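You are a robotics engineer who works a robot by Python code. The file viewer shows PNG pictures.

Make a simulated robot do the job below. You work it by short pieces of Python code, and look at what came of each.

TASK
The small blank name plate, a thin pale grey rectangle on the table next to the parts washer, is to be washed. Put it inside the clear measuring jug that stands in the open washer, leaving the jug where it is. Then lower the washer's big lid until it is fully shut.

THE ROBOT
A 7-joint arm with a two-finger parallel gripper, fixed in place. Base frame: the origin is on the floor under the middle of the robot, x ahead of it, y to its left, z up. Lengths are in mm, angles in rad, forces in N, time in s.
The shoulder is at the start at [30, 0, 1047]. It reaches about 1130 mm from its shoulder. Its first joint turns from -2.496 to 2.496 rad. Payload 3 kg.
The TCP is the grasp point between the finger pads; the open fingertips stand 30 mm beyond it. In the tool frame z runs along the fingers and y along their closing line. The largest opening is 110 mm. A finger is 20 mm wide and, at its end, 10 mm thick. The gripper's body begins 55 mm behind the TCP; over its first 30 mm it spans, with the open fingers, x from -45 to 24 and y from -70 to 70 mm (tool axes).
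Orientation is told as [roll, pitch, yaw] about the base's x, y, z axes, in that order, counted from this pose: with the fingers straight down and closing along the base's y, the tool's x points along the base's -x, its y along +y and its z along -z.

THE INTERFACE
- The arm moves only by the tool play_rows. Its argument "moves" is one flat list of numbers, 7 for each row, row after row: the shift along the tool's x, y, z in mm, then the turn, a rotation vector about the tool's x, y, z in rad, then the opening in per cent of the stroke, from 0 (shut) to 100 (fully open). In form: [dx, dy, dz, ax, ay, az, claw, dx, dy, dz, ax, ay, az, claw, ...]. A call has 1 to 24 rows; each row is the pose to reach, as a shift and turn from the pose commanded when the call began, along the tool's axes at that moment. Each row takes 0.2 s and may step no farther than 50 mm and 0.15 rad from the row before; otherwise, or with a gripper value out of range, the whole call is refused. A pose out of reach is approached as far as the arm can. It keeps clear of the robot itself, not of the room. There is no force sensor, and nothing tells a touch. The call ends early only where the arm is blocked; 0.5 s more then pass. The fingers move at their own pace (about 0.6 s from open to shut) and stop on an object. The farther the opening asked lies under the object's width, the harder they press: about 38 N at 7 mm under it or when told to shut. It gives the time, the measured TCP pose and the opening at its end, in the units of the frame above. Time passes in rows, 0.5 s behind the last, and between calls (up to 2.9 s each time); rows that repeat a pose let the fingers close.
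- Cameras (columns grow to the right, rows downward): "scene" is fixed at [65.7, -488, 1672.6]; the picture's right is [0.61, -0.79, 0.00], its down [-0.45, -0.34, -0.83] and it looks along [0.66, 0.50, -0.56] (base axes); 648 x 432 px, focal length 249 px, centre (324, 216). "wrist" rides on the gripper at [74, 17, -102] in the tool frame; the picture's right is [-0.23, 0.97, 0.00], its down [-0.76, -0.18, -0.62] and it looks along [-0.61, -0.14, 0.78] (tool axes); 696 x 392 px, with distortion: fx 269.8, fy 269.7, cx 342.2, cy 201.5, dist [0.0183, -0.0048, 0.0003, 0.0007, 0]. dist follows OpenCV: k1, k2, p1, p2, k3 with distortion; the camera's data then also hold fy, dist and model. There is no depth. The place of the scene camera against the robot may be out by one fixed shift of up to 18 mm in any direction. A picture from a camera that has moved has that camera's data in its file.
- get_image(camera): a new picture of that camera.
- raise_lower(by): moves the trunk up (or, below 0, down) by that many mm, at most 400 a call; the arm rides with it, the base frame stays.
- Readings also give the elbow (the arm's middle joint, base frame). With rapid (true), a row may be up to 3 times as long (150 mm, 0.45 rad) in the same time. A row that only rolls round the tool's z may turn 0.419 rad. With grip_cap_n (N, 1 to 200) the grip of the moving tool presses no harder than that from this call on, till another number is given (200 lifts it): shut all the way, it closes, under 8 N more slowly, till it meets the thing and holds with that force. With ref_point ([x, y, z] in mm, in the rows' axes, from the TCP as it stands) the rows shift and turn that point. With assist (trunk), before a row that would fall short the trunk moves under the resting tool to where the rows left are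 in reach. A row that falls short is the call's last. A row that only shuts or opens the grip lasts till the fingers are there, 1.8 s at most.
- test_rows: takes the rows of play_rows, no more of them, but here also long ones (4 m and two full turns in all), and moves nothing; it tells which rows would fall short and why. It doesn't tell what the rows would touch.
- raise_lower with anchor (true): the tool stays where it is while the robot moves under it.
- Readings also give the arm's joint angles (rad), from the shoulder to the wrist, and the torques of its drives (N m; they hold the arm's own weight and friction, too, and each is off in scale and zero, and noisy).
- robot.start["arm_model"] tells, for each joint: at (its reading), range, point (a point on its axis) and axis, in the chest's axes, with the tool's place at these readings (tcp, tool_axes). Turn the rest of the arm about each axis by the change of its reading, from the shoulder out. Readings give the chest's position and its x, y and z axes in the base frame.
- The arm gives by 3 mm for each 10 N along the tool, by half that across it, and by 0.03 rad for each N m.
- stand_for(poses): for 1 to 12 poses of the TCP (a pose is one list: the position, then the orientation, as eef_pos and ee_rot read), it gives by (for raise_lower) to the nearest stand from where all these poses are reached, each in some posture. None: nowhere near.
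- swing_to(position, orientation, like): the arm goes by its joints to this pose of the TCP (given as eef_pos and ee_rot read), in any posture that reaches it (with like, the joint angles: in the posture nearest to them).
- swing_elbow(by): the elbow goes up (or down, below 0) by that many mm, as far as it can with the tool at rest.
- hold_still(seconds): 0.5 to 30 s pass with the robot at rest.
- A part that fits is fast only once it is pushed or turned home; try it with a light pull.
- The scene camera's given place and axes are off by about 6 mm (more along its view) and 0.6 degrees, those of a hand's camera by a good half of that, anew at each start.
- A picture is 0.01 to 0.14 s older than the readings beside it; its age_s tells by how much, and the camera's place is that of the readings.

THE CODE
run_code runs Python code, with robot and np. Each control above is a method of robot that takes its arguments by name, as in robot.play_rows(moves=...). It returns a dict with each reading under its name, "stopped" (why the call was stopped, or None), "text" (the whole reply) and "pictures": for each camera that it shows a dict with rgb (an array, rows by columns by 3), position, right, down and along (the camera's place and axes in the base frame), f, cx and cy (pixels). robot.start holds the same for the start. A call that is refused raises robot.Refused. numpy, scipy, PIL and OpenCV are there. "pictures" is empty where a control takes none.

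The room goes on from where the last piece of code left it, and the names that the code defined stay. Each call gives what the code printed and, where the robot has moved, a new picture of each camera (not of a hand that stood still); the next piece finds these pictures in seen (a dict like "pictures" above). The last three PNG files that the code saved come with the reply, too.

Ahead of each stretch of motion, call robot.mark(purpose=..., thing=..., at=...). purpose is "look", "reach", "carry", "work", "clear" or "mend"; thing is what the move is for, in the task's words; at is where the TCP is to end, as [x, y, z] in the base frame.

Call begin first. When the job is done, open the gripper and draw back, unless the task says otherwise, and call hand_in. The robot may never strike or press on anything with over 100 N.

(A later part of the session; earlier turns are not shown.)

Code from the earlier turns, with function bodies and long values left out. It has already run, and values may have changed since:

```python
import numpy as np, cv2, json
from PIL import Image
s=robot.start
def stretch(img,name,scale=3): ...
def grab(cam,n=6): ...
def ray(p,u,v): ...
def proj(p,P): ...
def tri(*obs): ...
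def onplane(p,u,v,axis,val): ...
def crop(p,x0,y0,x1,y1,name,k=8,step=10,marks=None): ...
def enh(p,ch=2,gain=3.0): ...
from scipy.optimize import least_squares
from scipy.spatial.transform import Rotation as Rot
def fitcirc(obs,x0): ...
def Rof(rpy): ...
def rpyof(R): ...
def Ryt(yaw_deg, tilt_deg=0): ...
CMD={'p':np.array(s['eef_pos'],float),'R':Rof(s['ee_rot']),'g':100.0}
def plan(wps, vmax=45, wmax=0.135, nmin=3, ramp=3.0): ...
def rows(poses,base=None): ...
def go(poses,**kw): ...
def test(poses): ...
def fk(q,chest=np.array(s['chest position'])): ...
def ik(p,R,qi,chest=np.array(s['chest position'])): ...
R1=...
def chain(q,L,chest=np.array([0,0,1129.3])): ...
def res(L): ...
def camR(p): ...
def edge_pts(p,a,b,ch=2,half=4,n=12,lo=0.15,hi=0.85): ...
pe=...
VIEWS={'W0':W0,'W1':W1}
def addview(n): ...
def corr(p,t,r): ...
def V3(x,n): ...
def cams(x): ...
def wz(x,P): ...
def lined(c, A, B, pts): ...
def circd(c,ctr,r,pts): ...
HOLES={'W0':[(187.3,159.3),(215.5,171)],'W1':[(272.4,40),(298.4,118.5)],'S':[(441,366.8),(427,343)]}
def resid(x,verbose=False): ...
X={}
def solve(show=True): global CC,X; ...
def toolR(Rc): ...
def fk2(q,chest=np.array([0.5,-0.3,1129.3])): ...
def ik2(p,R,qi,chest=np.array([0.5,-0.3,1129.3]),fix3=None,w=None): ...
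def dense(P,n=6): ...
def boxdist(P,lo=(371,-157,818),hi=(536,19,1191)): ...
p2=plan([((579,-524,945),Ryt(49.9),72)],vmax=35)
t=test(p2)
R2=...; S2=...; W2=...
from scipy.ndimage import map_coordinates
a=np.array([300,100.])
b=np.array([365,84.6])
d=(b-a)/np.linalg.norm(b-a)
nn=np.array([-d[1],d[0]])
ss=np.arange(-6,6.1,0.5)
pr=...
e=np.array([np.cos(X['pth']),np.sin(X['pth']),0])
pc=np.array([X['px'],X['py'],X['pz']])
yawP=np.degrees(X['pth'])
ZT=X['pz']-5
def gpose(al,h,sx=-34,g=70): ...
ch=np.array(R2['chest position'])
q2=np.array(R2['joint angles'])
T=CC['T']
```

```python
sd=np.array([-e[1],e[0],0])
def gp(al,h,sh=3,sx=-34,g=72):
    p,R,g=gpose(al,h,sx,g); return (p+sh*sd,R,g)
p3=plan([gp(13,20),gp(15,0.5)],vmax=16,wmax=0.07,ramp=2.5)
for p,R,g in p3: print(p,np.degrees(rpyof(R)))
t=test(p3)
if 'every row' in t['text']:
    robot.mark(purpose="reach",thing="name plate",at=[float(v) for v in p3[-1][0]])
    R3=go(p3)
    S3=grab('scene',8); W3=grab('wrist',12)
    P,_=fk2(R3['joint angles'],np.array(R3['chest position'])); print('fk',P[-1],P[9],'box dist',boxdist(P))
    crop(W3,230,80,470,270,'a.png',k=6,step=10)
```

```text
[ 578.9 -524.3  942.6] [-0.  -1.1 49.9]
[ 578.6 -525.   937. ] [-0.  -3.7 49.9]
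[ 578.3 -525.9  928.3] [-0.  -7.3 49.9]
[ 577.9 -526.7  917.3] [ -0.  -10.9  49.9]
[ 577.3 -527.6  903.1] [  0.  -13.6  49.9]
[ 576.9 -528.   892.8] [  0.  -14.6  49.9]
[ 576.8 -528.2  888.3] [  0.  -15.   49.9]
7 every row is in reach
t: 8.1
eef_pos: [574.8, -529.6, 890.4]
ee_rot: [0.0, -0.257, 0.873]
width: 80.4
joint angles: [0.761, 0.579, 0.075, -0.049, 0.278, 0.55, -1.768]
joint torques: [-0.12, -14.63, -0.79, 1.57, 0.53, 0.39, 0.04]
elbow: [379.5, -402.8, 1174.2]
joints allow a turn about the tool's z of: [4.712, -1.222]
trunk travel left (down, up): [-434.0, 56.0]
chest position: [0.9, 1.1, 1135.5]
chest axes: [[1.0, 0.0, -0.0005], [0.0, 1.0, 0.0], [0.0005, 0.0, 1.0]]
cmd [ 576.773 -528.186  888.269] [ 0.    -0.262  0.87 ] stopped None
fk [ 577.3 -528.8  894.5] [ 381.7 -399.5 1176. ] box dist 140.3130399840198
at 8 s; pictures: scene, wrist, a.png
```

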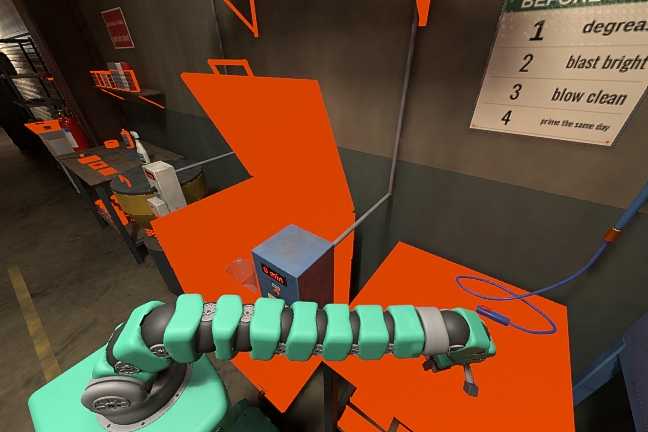

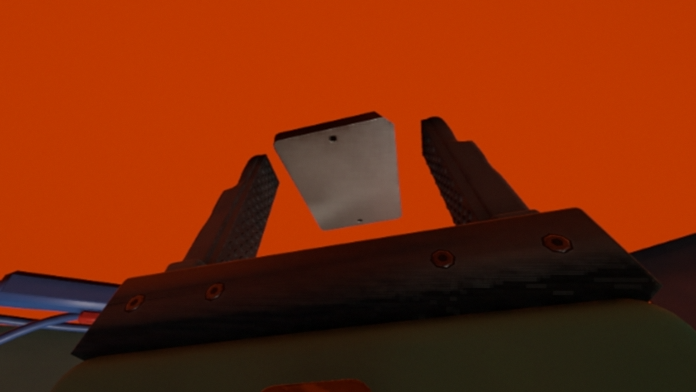

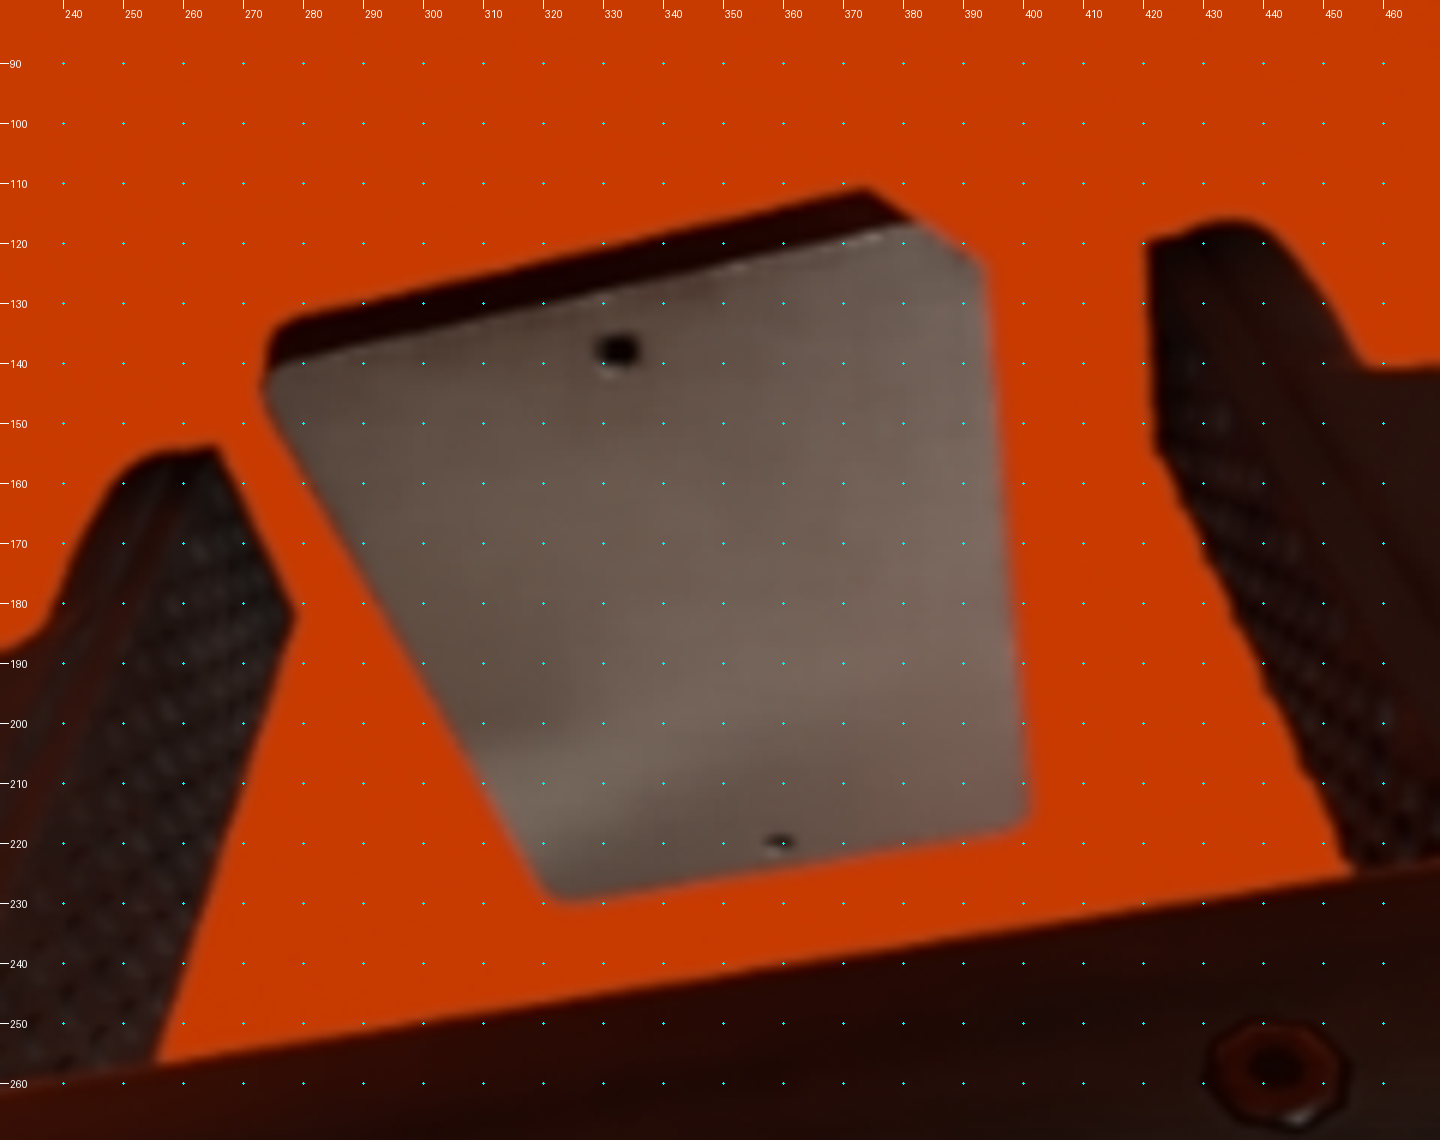

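```python
VIEWS['W3']=W3; addview('W3')
pe['W3']=[('e-',edge_pts(W3,(274,141),(380,117))),('s+',edge_pts(W3,(393.5,124),(401.5,216))),('e+',edge_pts(W3,(401,217),(322,231))),('s-',edge_pts(W3,(321,230),(272.5,146)))]
HOLES['W3']=[(332.5,137.8),(359.2,219.8)]
solve()
c=CC['W3']; print('cam',c['position'])
for uv in ((374,110.5),(383,116),(394,123)):
    print(uv,[onplane(c,*uv,2,z) for z in (861,880,900,930)])
print('side bottom', [onplane(c,320,122.5,2,z) for z in (861,857,856,855)], onplane(c,321.5,130,2,861))
Rm=Rof(R3['ee_rot']); pm=np.array(R3['eef_pos'])
for y in (-40,40): print('tip corner',pm+Rm@[10,y,30])
crop(S3,400,300,520,420,'a.png',k=10,step=10)
crop(S2,400,290,520,410,'b.png',k=10,step=10)
f=W3['f32']; g=np.clip((f/255)**0.5*255,0,255).astype(np.uint8); Image.fromarray(g).resize((1392,784),Image.BICUBIC).save('c.png')
```

```text
prior rms 0.61 max 1.93; fing rms 0.38 max 0.62; box rms 0.44 max 0.92; plW1 rms 0.16 max 0.52; plW0 rms 0.80 max 2.12; plS rms 0.39 max 0.87; plW2 rms 0.21 max 0.62; plW3 rms 0.22 max 0.50; holes rms 0.57 max 0.97; rimS rms 0.86 max 2.72; rimW0 rms 0.43 max 0.87; botS rms 0.33 max 0.47; botW0 rms 0.37 max 0.89; 
wt0=-0.4929±0.39  wt1=2.031±0.75  wt2=5.796±1.6  wr0=-0.005336±0.0024  wr1=-2.141e-05±0.0023  wr2=-0.0002585±0.0021  st0=-7.189±4.1  st1=-3.823±4.7  st2=5.695±3.4  sr0=0.002322±0.0053  sr1=0.002579±0.0041  sr2=0.01321±0.0026  bx0=370.9±1.4  bx1=535.6±2.2  by0=-156.9±1.3  by1=18.9±1  bz0=818.7±4.3  bz1=1191.0±3.1  psi=0.003898±0.0043  px=599.0±0.86  py=-505.9±0.75  pz=863.1±1.6  pth=0.8703±0.0034  pL=90.3±0.49  pW=60.7±0.36  ph=39.1±0.26  jx=423.0±2.4  jy=221.6±3.2  jzr=943.8±6.8  jrr=59.3±0.77  jzb=801.2±8.6  jrb=49.4±0.83  fz=29.8±0.96  fx=9.669±0.18  fy=0.4139±0.5
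cam [ 504.5 -590.1  968.5]
(374, 110.5) [array([ 551.3, -528.2,  861. ]), array([ 543.1, -539.2,  880. ]), array([ 534.4, -550.7,  900. ]), array([ 521.3, -568. ,  930. ])]
(383, 116) [array([ 551.1, -522.7,  861. ]), array([ 542.9, -534.6,  880. ]), array([ 534.2, -547.1,  900. ]), array([ 521.2, -566. ,  930. ])]
(394, 123) [array([ 550.9, -515.4,  861. ]), array([ 542.7, -528.6,  880. ]), array([ 534.1, -542.5,  900. ]), array([ 521.1, -563.4,  930. ])]
side bottom [array([ 571., -545.,  861.]), array([ 573.5, -543.4,  857. ]), array([ 574.1, -542.9,  856. ]), array([ 574.7, -542.5,  855. ])] [ 574.3 -542.   861. ]
tip corner [ 604.1 -556.9  858.8]
tip corner [ 542.8 -505.5  858.8]
at 8 s; pictures: a.png, b.png, c.png
```

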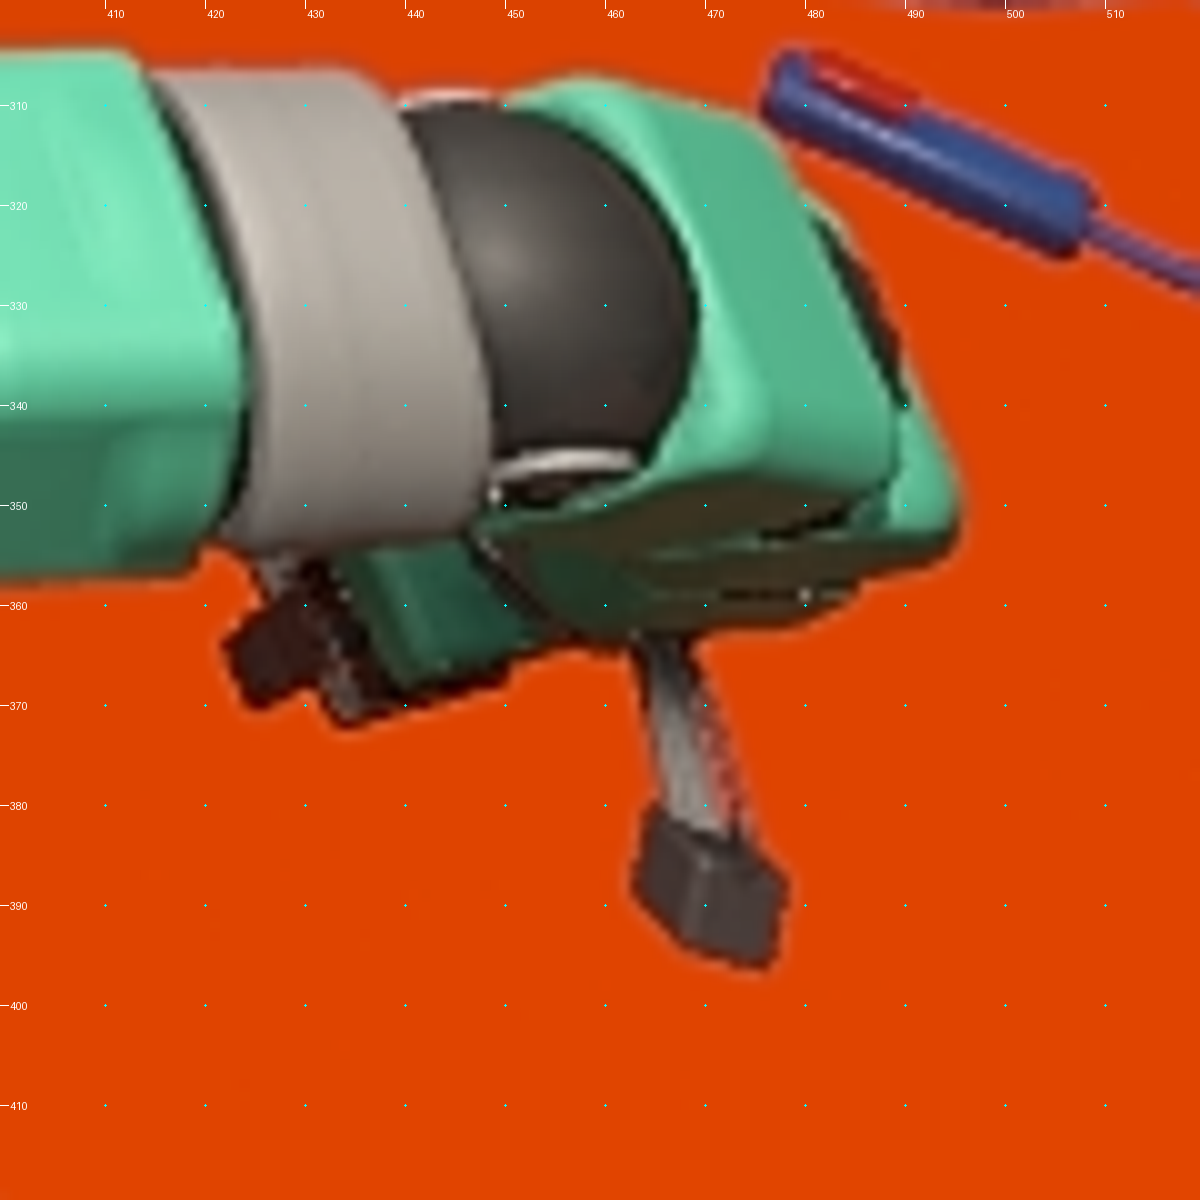

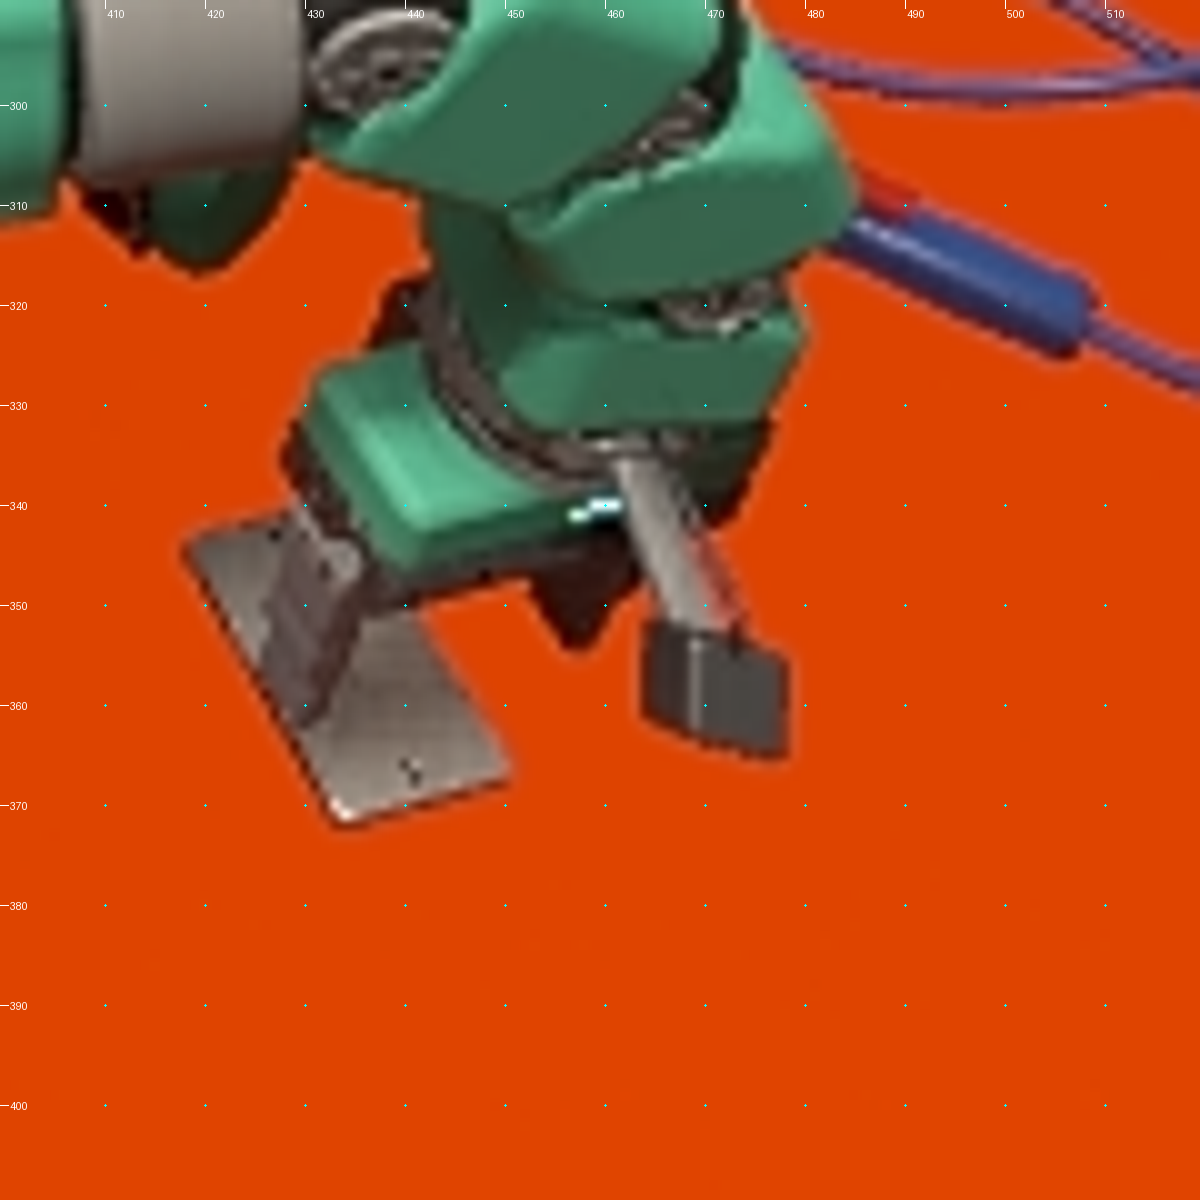

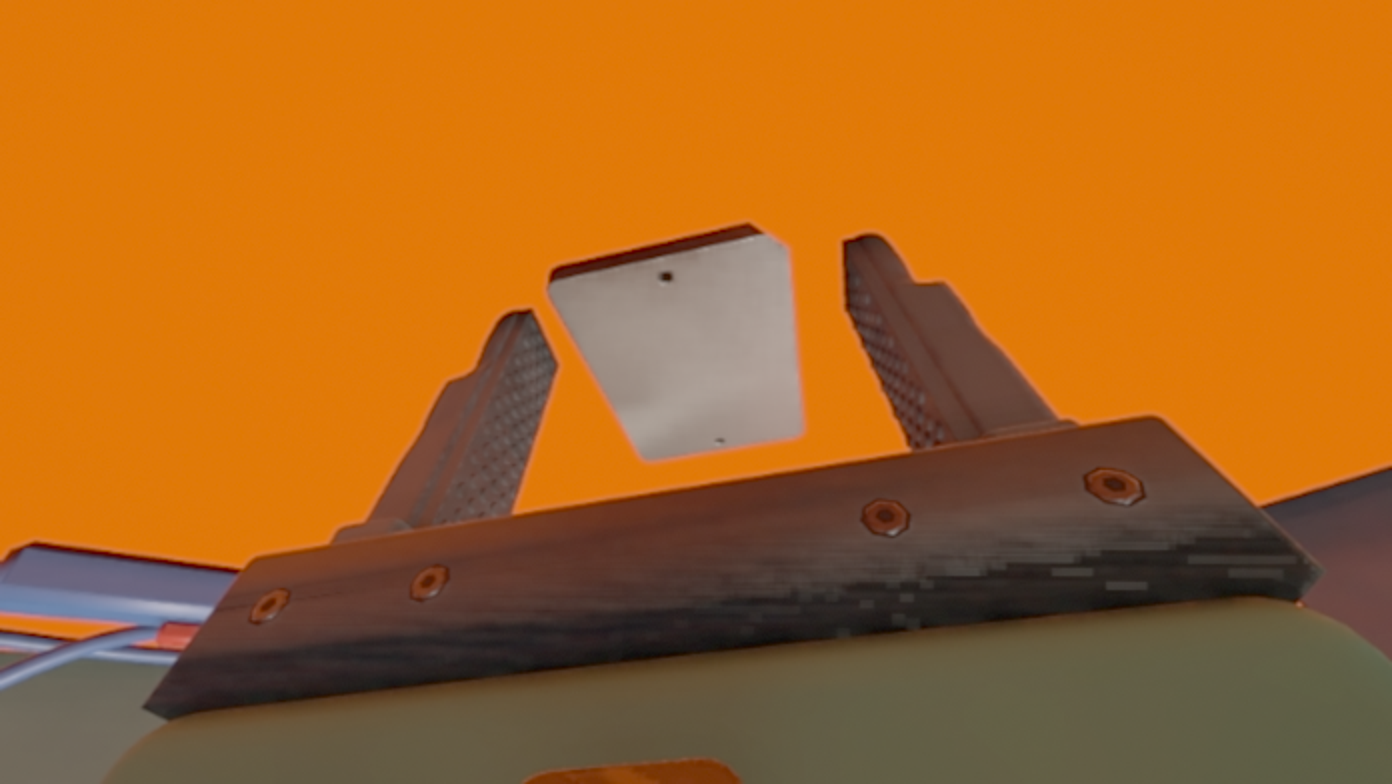

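```python
e=np.array([np.cos(X['pth']),np.sin(X['pth']),0]); sd=np.array([-e[1],e[0],0]); pc=np.array([X['px'],X['py'],X['pz']]); yawP=np.degrees(X['pth'])
ZT=858.6
pg,Rg,_=gp(15,0,sh=0.5,sx=-31)
print(pg)
p4=[((CMD['p']+pg)/2+[0,0,1.2],Rg,69),(pg,Rg,66),(pg,Rg,0),(pg,Rg,0)]
t=test(p4)
if 'every row' in t['text']:
    robot.mark(purpose="reach",thing="name plate",at=[float(v) for v in pg])
    R4=go(p4,grip_cap_n=30)
    W4=grab('wrist',8)
    crop(W4,230,80,470,270,'a.png',k=6,step=10)
```

```text
[ 579.8 -527.8  890.2]
4 every row is in reach
t: 9.5
eef_pos: [578.3, -528.9, 891.7]
ee_rot: [0.0, -0.26, 0.872]
width: 59.4
joint angles: [0.813, 0.59, 0.038, -0.066, 0.272, 0.56, -1.737]
joint torques: [0.05, -19.01, -1.21, -1.43, 0.82, 0.39, 0.05]
elbow: [379.2, -403.5, 1164.4]
joints allow a turn about the tool's z of: [4.712, -1.222]
trunk travel left (down, up): [-430.0, 60.0]
chest position: [0.8, 1.1, 1135.1]
chest axes: [[1.0, 0.0, -0.0004], [0.0, 1.0, 0.0], [0.0004, 0.0, 1.0]]
cmd [ 579.846 -527.831  890.166] [ 0.    -0.262  0.87 ] stopped None
at 10 s; pictures: scene, wrist, a.png
```

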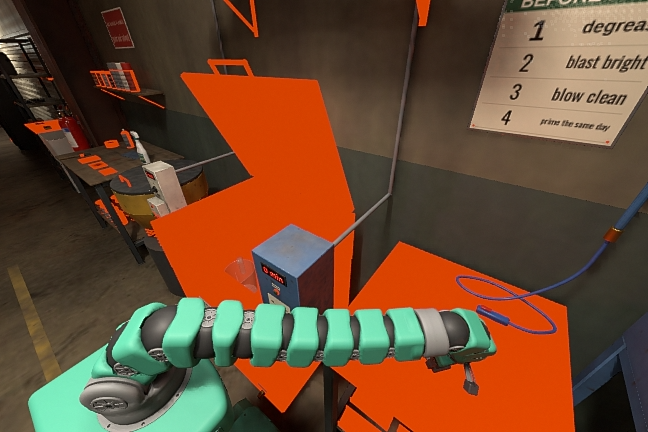

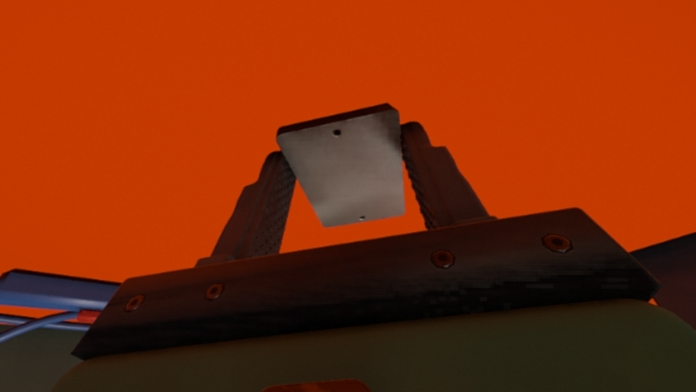

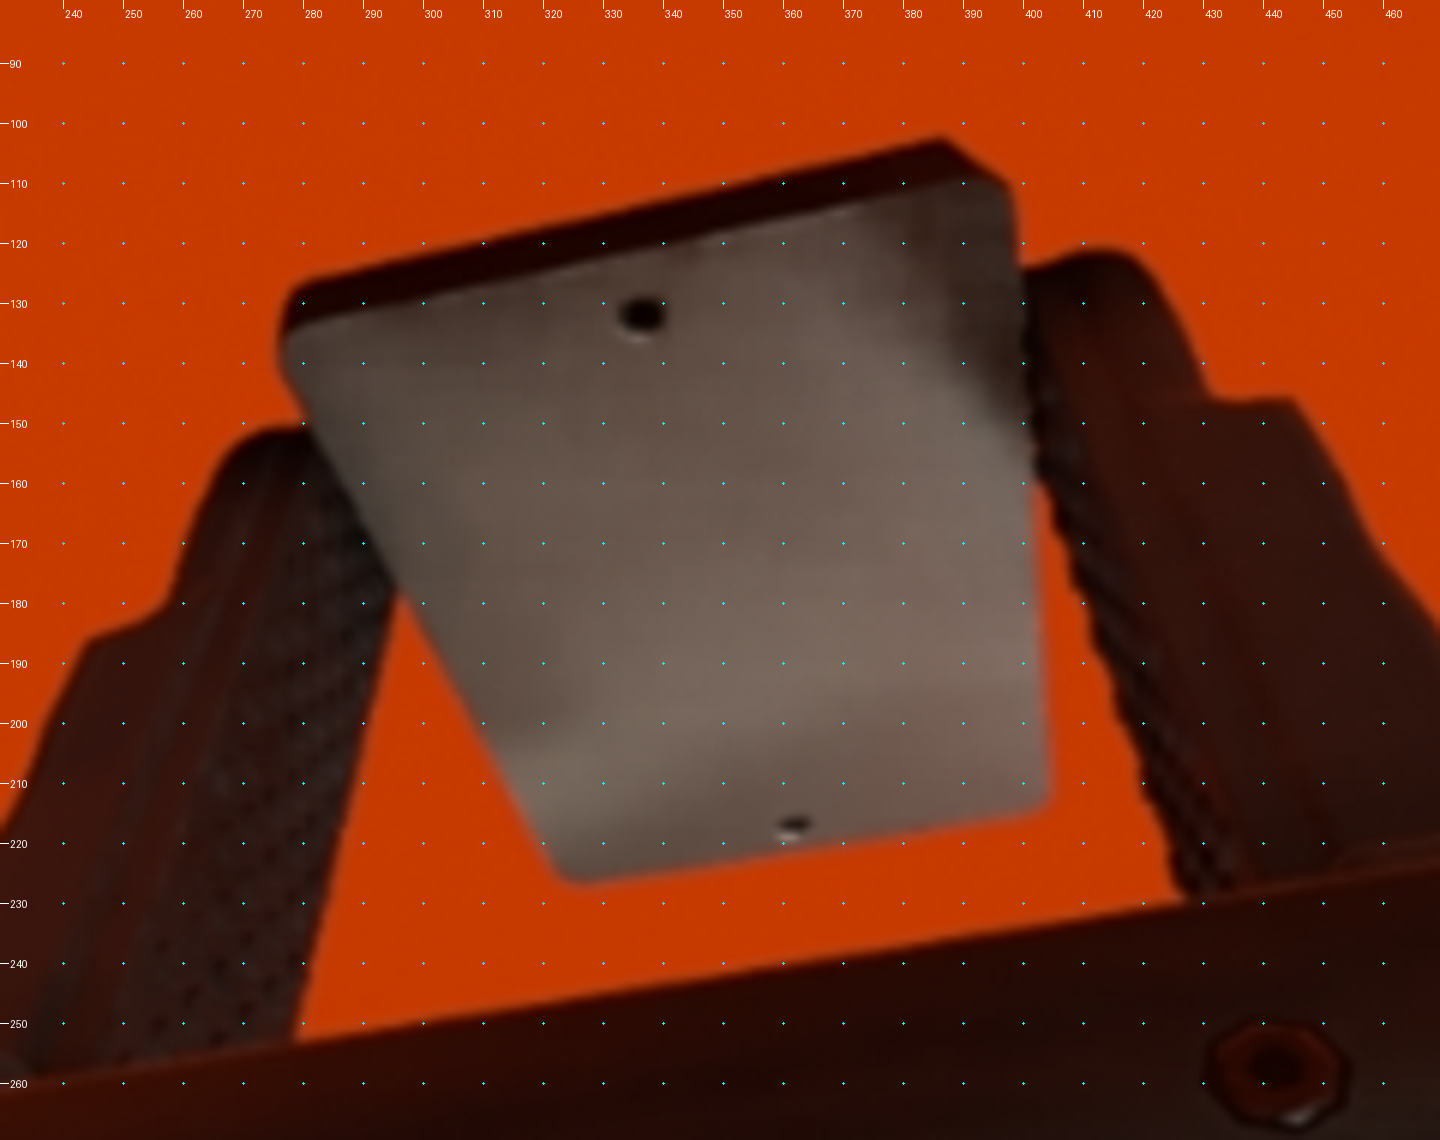

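```python
def wcam(p): return corr(p,V3(X,'wt'),V3(X,'wr'))
def fitplate(cam,E,H,x0):
    def res(v):
        R=Rot.from_rotvec(v[3:]).as_matrix(); c=v[:3]; e_,s_=R[:,0],R[:,1]; o=[]
        for k,pts in E:
            sg=1 if k[1]=='+' else -1
            A=c+sg*e_*X['pL']/2 if k[0]=='e' else c+sg*s_*X['pW']/2
            o.append(lined(cam,A,A+(s_ if k[0]=='e' else e_)*20,pts))
        o.append((proj(cam,[c-e_*X['ph'],c+e_*X['ph']])-H).ravel()); return np.concatenate(o)
    r=least_squares(res,x0,loss='soft_l1'); return r.x[:3],Rot.from_rotvec(r.x[3:]).as_matrix(),np.std(r.fun)
def plate_edges(W): return [('e-',edge_pts(W,(278,135),(392,109))),('s+',edge_pts(W,(402,162),(405,212))),('e+',edge_pts(W,(404,214),(324,227))),('s-',edge_pts(W,(322,225),(298,181)))]
pT,RT,er=fitplate(CC['T'],plate_edges(W4),[(336.3,132),(361.7,217)],np.r_[-20,0,35,Rot.from_matrix(Rg.T@np.c_[e,sd,[0,0,1]]).as_rotvec()])
with np.printoptions(precision=3): print('plate in tool',pT,RT,er)
print('pad corner below plate top',-(np.array([10,0,30])-pT)@RT[:,2],'from the end',(np.array([10,0,30])-pT)@RT[:,0]+X['pL']/2)
c3=wcam(W3);c4=wcam(W4); print(c3['position'],c4['position'])
for z in (865,880,900,920,940): print(z,onplane(c3,383,116,2,z),onplane(c4,392.5,106,2,z))
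S=CC['S']
for y in (12,19,26):
    print('y',y,'lid top R',onplane(S,317,79.5,1,y),'lid bot R',onplane(S,354,208,1,y),'tank back R top',onplane(S,354.5,212.5,1,y),'bottom FR',onplane(S,282,412.5,1,y),'bottom R',onplane(S,321.5,360.5,1,y),'back edge',onplane(S,347.5,306,1,y))
for z in (980,1000,1020):
    print(z,'inner rim',onplane(S,224,271.5,2,z),onplane(S,253,293,2,z),'FL',onplane(S,149.7,221.3,2,z),'BL',onplane(S,253,176,2,z),'BR',onplane(S,354.5,212.5,2,z))
for z in (0,30,60): print('z',z,onplane(S,203.5,334,2,z),onplane(S,282,412.5,2,z),onplane(S,321.5,360.5,2,z), [onplane(CC['W0'],u,v,2,z) for u,v in ((357,0),(360,20),(390,181),(402,233))])
```

```text
plate in tool [-22.671  -0.349  34.219] [[-0.968 -0.003 -0.252]
 [-0.003  1.    -0.001]
 [ 0.252 -0.001 -0.968]] 0.16260529346880556
pad corner below plate top 4.151311584979191 from the end 12.482270587094014
[ 504.4 -590.2  969.2] [ 509.6 -588.9  967.7]
865 [ 549.8 -524.5  865. ] [ 548.5 -523.9  865. ]
880 [ 543.2 -534.   880. ] [ 542.8 -533.4  880. ]
900 [ 534.5 -546.6  900. ] [ 535.3 -546.1  900. ]
920 [ 525.8 -559.2  920. ] [ 527.7 -558.7  920. ]
940 [ 517.1 -571.8  940. ] [ 520.1 -571.3  940. ]
y 12 lid top R [ 688.    12.  1600.9] lid bot R [ 949.5   12.  1043.4] tank back R top [ 957.5   12.  1013.7] bottom FR [330.3  12.   96.7] bottom R [670.6  12.   71.7] back edge [952.   12.  299.2]
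y 19 lid top R [ 696.8   19.  1599.9] lid bot R [ 962.1   19.  1034.4] tank back R top [ 970.2   19.  1004.3] bottom FR [334.1  19.   74.2] bottom R [679.2  19.   48.8] back edge [964.7  19.  279.6]
y 26 lid top R [ 705.7   26.  1598.8] lid bot R [ 974.7   26.  1025.5] tank back R top [982.9  26.  994.9] bottom FR [337.9  26.   51.7] bottom R [687.8  26.   26. ] back edge [977.3  26.  259.9]
980 inner rim [365.7 223.9 980. ] [365.1  57.2 980. ] FL [348.3 805.3 980. ] BL [989.3 805.1 980. ] BR [1003.1   37.1  980. ]
1000 inner rim [ 357.   203.6 1000. ] [ 356.5   41.8 1000. ] FL [ 340.2  768.2 1000. ] BL [ 962.7  768.  1000. ] BR [ 976.    22.2 1000. ]
1020 inner rim [ 348.4  183.4 1020. ] [ 347.9   26.3 1020. ] FL [ 332.   731.1 1020. ] BL [ 936.1  731.  1020. ] BR [ 949.     7.3 1020. ]
z 0 [342.7 816.5   0. ] [346.5  42.1   0. ] [697.6  34.    0. ] [array([374.8,  20. ,   0. ]), array([450.9,  19.5,   0. ]), array([1392.9,   50.8,   -0. ]), array([1916.7,   84.7,    0. ])]
z 30 [337.7 793.3  30. ] [341.5  32.7  30. ] [686.3  24.8  30. ] [array([373.3,  19. ,  30. ]), array([447.9,  18.5,  30. ]), array([1371.3,   49.2,   30. ]), array([1884.8,   82.5,   30. ])]
z 60 [332.8 770.1  60. ] [336.5  23.4  60. ] [675.   15.6  60. ] [array([371.9,  18. ,  60. ]), array([445. ,  17.6,  60. ]), array([1349.8,   47.6,   60. ]), array([1853. ,   80.2,   60. ])]
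at 10 s; pictures: none, as the robot has not moved
```

```python
def hand_pts(w,plate=True):
    pts=[]
    if plate:
        for a in (-1,1):
            for b in (-1,1):
                for t_ in (0,-5):
                    for (da,db) in ((4,0),(1.2,1.2),(0,4)):
                        pts.append(pT+RT@[a*(X['pL']/2-da),b*(X['pW']/2-db),t_])
    for b in (-1,1):
        for x in (-10,10):
            for z in np.linspace(0,30,7): pts.append([x,b*(w/2+10),z])
            for z in np.linspace(-55,0,23): pts.append([x,b*(w/2+15),z])
    return np.array(pts,float)
BODY=np.array([[x,y,-55] for x in np.linspace(-45,24,24) for y in np.linspace(-70,70,29)],float)
def jugclear(p,R,w=66):
    J=np.array([X['jx'],X['jy']]); P=hand_pts(w)@R.T+p
    r=np.linalg.norm(P[:,:2]-J,axis=1); zf=X['jzb']+4
    ri=np.interp(P[:,2],[X['jzb'],X['jzr']],[X['jrb']-2,X['jrr']-1.5])
    d=np.where(P[:,2]<=X['jzr'],ri-r,np.hypot(np.maximum(ri-r,0),P[:,2]-X['jzr']))
    B=BODY@R.T+p; rb=np.linalg.norm(B[:,:2]-J,axis=1); db=np.hypot(np.maximum(abs(rb-X['jrr'])-2,0),np.maximum(B[:,2]-X['jzr'],0))
    return d[:24].min(),d[24:].min(),db.min(),P[:24,2].min()-zf
for be in (20,25,30,35,40):
    R=Ryt(0,be)
    for dep in (35,45,55):
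        best=max(((min(jugclear(np.array([X['jx']+u,X['jy'],X['jzr']-dep])-30*R[:,2],R)[:3]),u) for u in np.arange(-30,5,1.)))
        print(be,dep,'u',best[1],np.array(jugclear(np.array([X['jx']+best[1],X['jy'],X['jzr']-dep])-30*R[:,2],R)))
# the side attachment on the wrist, in tool axes
def tcam(S,Rd):
    Rt=Rof(Rd['ee_rot']); q=dict(S); q['position']=Rt.T@(S['position']-np.array(Rd['eef_pos']))
    for k in ('right','down','along'): q[k]=Rt.T@S[k]
    return q
print(tri((tcam(S,s),260,118),(tcam(S,R1),403,271),(tcam(S,R2),419,305)))
print(tri((tcam(S,s),197,141),(tcam(S,R1),455.5,322),(tcam(S,R2),471,358),(tcam(S,R3),470,388)))
```

```text
20 35 u -18.0 [ 4.4  4.5 29.5 62.1]
20 45 u -18.0 [ 3.7  3.8 19.5 52.1]
20 55 u -18.0 [ 3.   3.   9.5 42.1]
25 35 u -17.0 [ 5.9  5.2 23.  57.5]
25 45 u -17.0 [ 5.2  4.5 13.  47.5]
25 55 u -16.0 [ 3.7  4.3  3.  37.5]
30 35 u -15.0 [ 7.   6.5 16.9 53.3]
30 45 u -16.0 [ 7.   5.1  7.4 43.3]
30 55 u -12.0 [ 3.2  0.7  0.7 33.3]
35 35 u -17.0 [11.1  5.7 11.5 49.4]
35 45 u -17.0 [10.4  2.7  3.3 39.4]
35 55 u -18.0 [ 9.7  0.1  0.  29.4]
40 35 u -20.0 [10.7  4.6  6.  46. ]
40 45 u -18.0 [11.5  0.3  0.7 36. ]
40 55 u -26.0 [ 4.5 -0.5  0.  26. ]
(array([ -91. ,   52.8, -111.8]), [6.037332029327288, 0.21034884546204435, 5.907950258744795])
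(array([  78.4,   19.2, -113.5]), [2.7116568154870655, 2.428737447641486, 0.8223080236348895, 0.16341310403938736])
at 10 s; pictures: none, as the robot has not moved
```

```python
def sph(c,r):
    u=np.array([[a,b,c_] for a in(-1,0,1) for b in(-1,0,1) for c_ in(-1,0,1) if (a,b,c_)!=(0,0,0)],float); return np.array(c)+r*u/np.linalg.norm(u,axis=1)[:,None]
def full_hand(w,plate=True):
    B=np.array([[x,y,z] for x in (-45,-10,24) for y in np.linspace(-72,72,7) for z in (-55,-85,-110)],float)
    return np.vstack([hand_pts(w,plate),B,sph((78,19,-112),28),sph((-91,53,-112),38),sph((-90,0,-135),20),sph((0,0,-160),55)])
def pdist(D,lo,hi): return np.linalg.norm(np.maximum(np.maximum(np.array(lo)-D,D-np.array(hi)),0),axis=1).min()
BLO,BHI=(371,-157,818),(536,19,1191)
def check(path,q,ch,w=60,plate=True):
    H=full_hand(w,plate); q=np.array(q,float)
    for p,R,g in path:
        q,er=ik2(p,R,q,ch); P=fk2(q,ch)[0]
        print(p,np.degrees(rpyof(R)),'hand-box %.0f arm-box %.0f err %.1f'%(pdist(H@R.T+p,BLO,BHI),boxdist(P[:-1]),er),np.round(q,2).tolist())
pF=np.array([X['jx']-15,X['jy'],X['jzr']+95])-30*Ryt(0,30)[:,2]
p5=plan([(pg+[0,2,32],Ryt(yawP,-15),0),((548,-478,1085),Ryt(45,-8),0),((480,-285,1280),Ryt(30,0),0),((440,-30,1315),Ryt(12,10),0),((428,185,1220),Ryt(2,24),0),(pF,Ryt(0,30),0)],vmax=44,ramp=4)
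print(len(p5)); check(p5,R4['joint angles'],np.array(R4['chest position']))
test(p5[:12]+p5[13::2]+p5[-1:])
```

```text
30
[ 579.8 -527.5  898.9] [ -0.  -15.   49.9] hand-box 257 arm-box 148 err 0.0 [0.81, 0.58, 0.04, -0.06, 0.27, 0.56, -1.74]
[ 579.8 -526.2  918.5] [ -0.  -15.   49.9] hand-box 256 arm-box 148 err 0.0 [0.81, 0.56, 0.04, -0.04, 0.27, 0.55, -1.74]
[ 578.5 -522.3  948.7] [  0.  -14.6  49.6] hand-box 251 arm-box 152 err 0.0 [0.8, 0.52, 0.04, -0.0, 0.25, 0.54, -1.74]
[ 572.4 -513.6  988.7] [  0.  -13.3  48.8] hand-box 240 arm-box 168 err 0.0 [0.8, 0.47, 0.03, 0.05, 0.22, 0.52, -1.72]
[ 562.9 -500.9 1029.3] [  0.  -11.2  47.5] hand-box 223 arm-box 191 err 0.0 [0.8, 0.43, 0.03, 0.09, 0.18, 0.5, -1.69]
[ 552.3 -485.4 1068.6] [ 0.  -9.  45.8] hand-box 204 arm-box 217 err 0.0 [0.8, 0.38, 0.01, 0.13, 0.15, 0.49, -1.63]
[ 542.3 -466.8 1106.7] [-0.  -6.8 43.9] hand-box 187 arm-box 242 err 0.0 [0.79, 0.34, -0.0, 0.16, 0.12, 0.49, -1.57]
[ 532.2 -444.6 1142.8] [-0.1 -5.3 41.9] hand-box 172 arm-box 266 err 0.0 [0.79, 0.31, -0.02, 0.19, 0.11, 0.49, -1.51]
[ 521.9 -419.4 1176.9] [-0.1 -4.  40. ] hand-box 161 arm-box 285 err 0.0 [0.78, 0.27, -0.03, 0.21, 0.11, 0.49, -1.45]
[ 511.4 -391.3 1208.6] [-0.1 -3.  37.9] hand-box 158 arm-box 296 err 0.0 [0.77, 0.24, -0.05, 0.23, 0.12, 0.5, -1.38]
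[ 501.  -360.4 1237.4] [-0.1 -2.1 35.7] hand-box 141 arm-box 290 err 0.0 [0.76, 0.21, -0.06, 0.25, 0.14, 0.5, -1.32]
[ 490.6 -325.9 1261.9] [-0.  -1.2 33.2] hand-box 112 arm-box 285 err 0.0 [0.74, 0.17, -0.08, 0.27, 0.16, 0.51, -1.24]
[ 480.5 -287.3 1279.3] [-0.  -0.1 30.2] hand-box 83 arm-box 278 err 0.0 [0.72, 0.14, -0.1, 0.29, 0.19, 0.51, -1.16]
[ 471.5 -245.9 1289.7] [ 0.   1.2 26.9] hand-box 59 arm-box 270 err 0.0 [0.68, 0.12, -0.13, 0.31, 0.23, 0.52, -1.07]
[ 463.5 -203.9 1298. ] [ 0.   2.5 23.8] hand-box 54 arm-box 267 err 0.0 [0.65, 0.09, -0.17, 0.33, 0.28, 0.52, -0.98]
[ 456.3 -161.5 1304.8] [ 0.   4.  20.8] hand-box 59 arm-box 270 err 0.0 [0.61, 0.07, -0.2, 0.34, 0.34, 0.54, -0.88]
[ 449.9 -118.7 1310.1] [ 0.   5.7 17.9] hand-box 62 arm-box 275 err 0.0 [0.56, 0.06, -0.24, 0.34, 0.39, 0.55, -0.78]
[ 444.5  -75.5 1313.6] [ 0.   7.6 15. ] hand-box 64 arm-box 278 err 0.0 [0.52, 0.05, -0.27, 0.34, 0.46, 0.58, -0.67]
[ 440.2  -32.2 1315. ] [-0.   9.9 12.1] hand-box 63 arm-box 279 err 0.0 [0.48, 0.04, -0.31, 0.33, 0.52, 0.6, -0.56]
[ 437.2   11.1 1310.9] [ 0.  12.4  9.6] hand-box 57 arm-box 273 err 0.0 [0.44, 0.04, -0.34, 0.32, 0.59, 0.62, -0.44]
[ 434.9   53.3 1300.4] [ 0.  14.8  7.6] hand-box 46 arm-box 264 err 0.0 [0.39, 0.05, -0.37, 0.31, 0.65, 0.64, -0.32]
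[ 432.9   94.  1285.1] [ 0.  17.2  5.9] hand-box 57 arm-box 257 err 0.0 [0.35, 0.06, -0.39, 0.3, 0.72, 0.65, -0.2]
[ 431.1  132.9 1265.4] [ 0.  19.7  4.3] hand-box 85 arm-box 251 err 0.0 [0.3, 0.07, -0.42, 0.29, 0.78, 0.66, -0.09]
[ 429.3  168.1 1239.9] [ 0.  22.3  2.8] hand-box 110 arm-box 246 err 0.0 [0.26, 0.1, -0.43, 0.28, 0.83, 0.65, 0.02]
[ 427.1  193.1 1204.7] [-0.  25.   1.6] hand-box 113 arm-box 235 err 0.0 [0.22, 0.12, -0.45, 0.29, 0.87, 0.64, 0.09]
[ 425.5  207.9 1163.7] [-0.  26.9  0.9] hand-box 118 arm-box 221 err 0.0 [0.19, 0.14, -0.47, 0.3, 0.9, 0.62, 0.12]
[ 424.3  216.8 1123.3] [ 0.  28.2  0.5] hand-box 126 arm-box 211 err 0.0 [0.16, 0.17, -0.49, 0.3, 0.92, 0.59, 0.13]
[ 423.6  220.5 1093. ] [ 0.  29.1  0.3] hand-box 129 arm-box 206 err 0.0 [0.15, 0.18, -0.5, 0.31, 0.93, 0.58, 0.13]
[ 423.2  221.5 1073.5] [ 0.  29.7  0.1] hand-box 131 arm-box 203 err 0.0 [0.15, 0.2, -0.5, 0.31, 0.93, 0.56, 0.13]
[ 423.   221.6 1064.7] [ 0. 30.  0.] hand-box 131 arm-box 203 err 0.0 [0.15, 0.2, -0.5, 0.31, 0.93, 0.56, 0.13]
22 every row is in reach
at 10 s; pictures: scene, wrist
```

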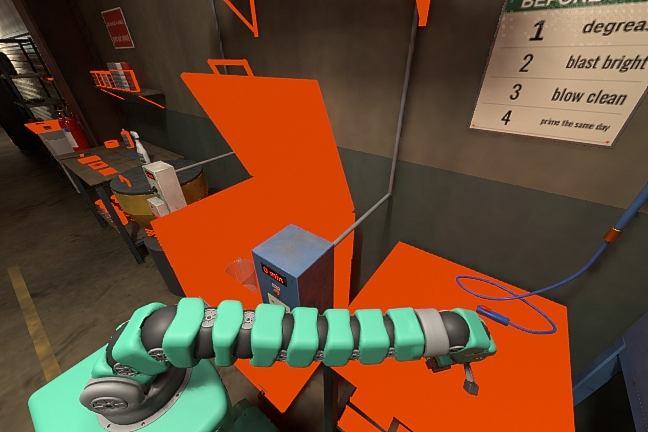

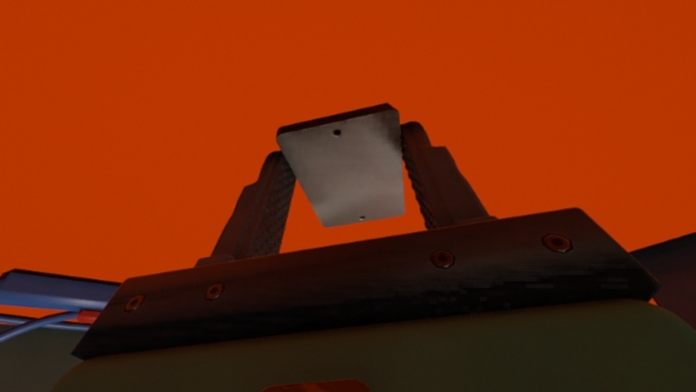

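```python
Rrel=Ryt(0,30)
pRel=np.array([X['jx']-15,X['jy'],X['jzr']-40])-30*Rrel[:,2]
robot.mark(purpose="carry",thing="name plate",at=[float(v) for v in pRel])
p5a=plan([(pg+[0,2,32],Ryt(yawP,-15),0),((552,-484,1075),Ryt(45.5,-8.5),0)],vmax=34,ramp=3.5)
t=test(p5a)
if 'every row' in t['text']:
    R5=go(p5a)
    W5=grab('wrist',4)
    pT5,RT5,er=fitplate(CC['T'],plate_edges(W5),[(336.3,132),(361.7,217)],np.r_[pT,Rot.from_matrix(RT).as_rotvec()])
    dd=np.abs(W5['f32'][95:235,270:410,2]>25).astype(int)-(W4['f32'][95:235,270:410,2]>25)
    print(pT5,er,np.abs(dd).mean())
    crop(W5,230,80,470,270,'a.png',k=5,step=10)
    if R5['width']>56 and np.linalg.norm(pT5-pT)<2 and er<0.6 and not R5['stopped']:
        p5b=plan([((480,-285,1280),Ryt(30,0),0),((440,-30,1318),Ryt(12,10),0),((428,185,1220),Ryt(2,24),0),(pF,Rrel,0)],vmax=46,ramp=3)
        t=test(p5b)
        if 'every row' in t['text'] and len(p5b)<=24:
            R6=go(p5b); W6=grab('wrist',12); S6=grab('scene',8)
            Image.fromarray(W6['rgb']).resize((1392,784),Image.BICUBIC).save('b.png')
            crop(S6,140,130,380,340,'c.png',k=6)
```

```text
9 every row is in reach
t: 11.8
eef_pos: [551.2, -486.3, 1075.9]
ee_rot: [-0.004, -0.15, 0.795]
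width: 59.4
joint angles: [0.766, 0.375, 0.031, 0.133, 0.126, 0.496, -1.627]
joint torques: [0.12, -27.06, -0.79, -8.69, 0.7, 0.4, 0.04]
elbow: [364.4, -346.8, 1385.4]
joints allow a turn about the tool's z of: [4.712, -1.396]
trunk travel left (down, up): [-430.0, 60.0]
chest position: [1.1, 1.0, 1135.1]
chest axes: [[1.0, 0.0, -0.0007], [0.0, 1.0, 0.0001], [0.0007, -0.0001, 1.0]]
cmd [ 552. -484. 1075.] [-0.    -0.148  0.794] stopped None
[-22.4  -0.4  34.1] 0.17814723592287912 0.04846938775510204
24 every row is in reach
t: 17.1
eef_pos: [422.1, 219.9, 1066.4]
ee_rot: [0.004, 0.525, 0.007]
width: 59.4
joint angles: [0.021, 0.215, -0.401, 0.34, 0.787, 0.532, 0.127]
joint torques: [0.08, -17.62, 6.37, -4.98, 0.32, 0.92, 0.0]
elbow: [363.6, 189.5, 1434.5]
joints allow a turn about the tool's z of: [2.793, -3.316]
trunk travel left (down, up): [-430.0, 60.0]
chest position: [1.2, 0.4, 1134.2]
chest axes: [[1.0, 0.0, -0.0005], [0.0, 1.0, 0.0], [0.0005, 0.0, 1.0]]
cmd [ 423.023  221.612 1064.74 ] [ 0.     0.524 -0.   ] stopped None
at 17 s; pictures: scene, wrist, a.png, b.png, c.png
```

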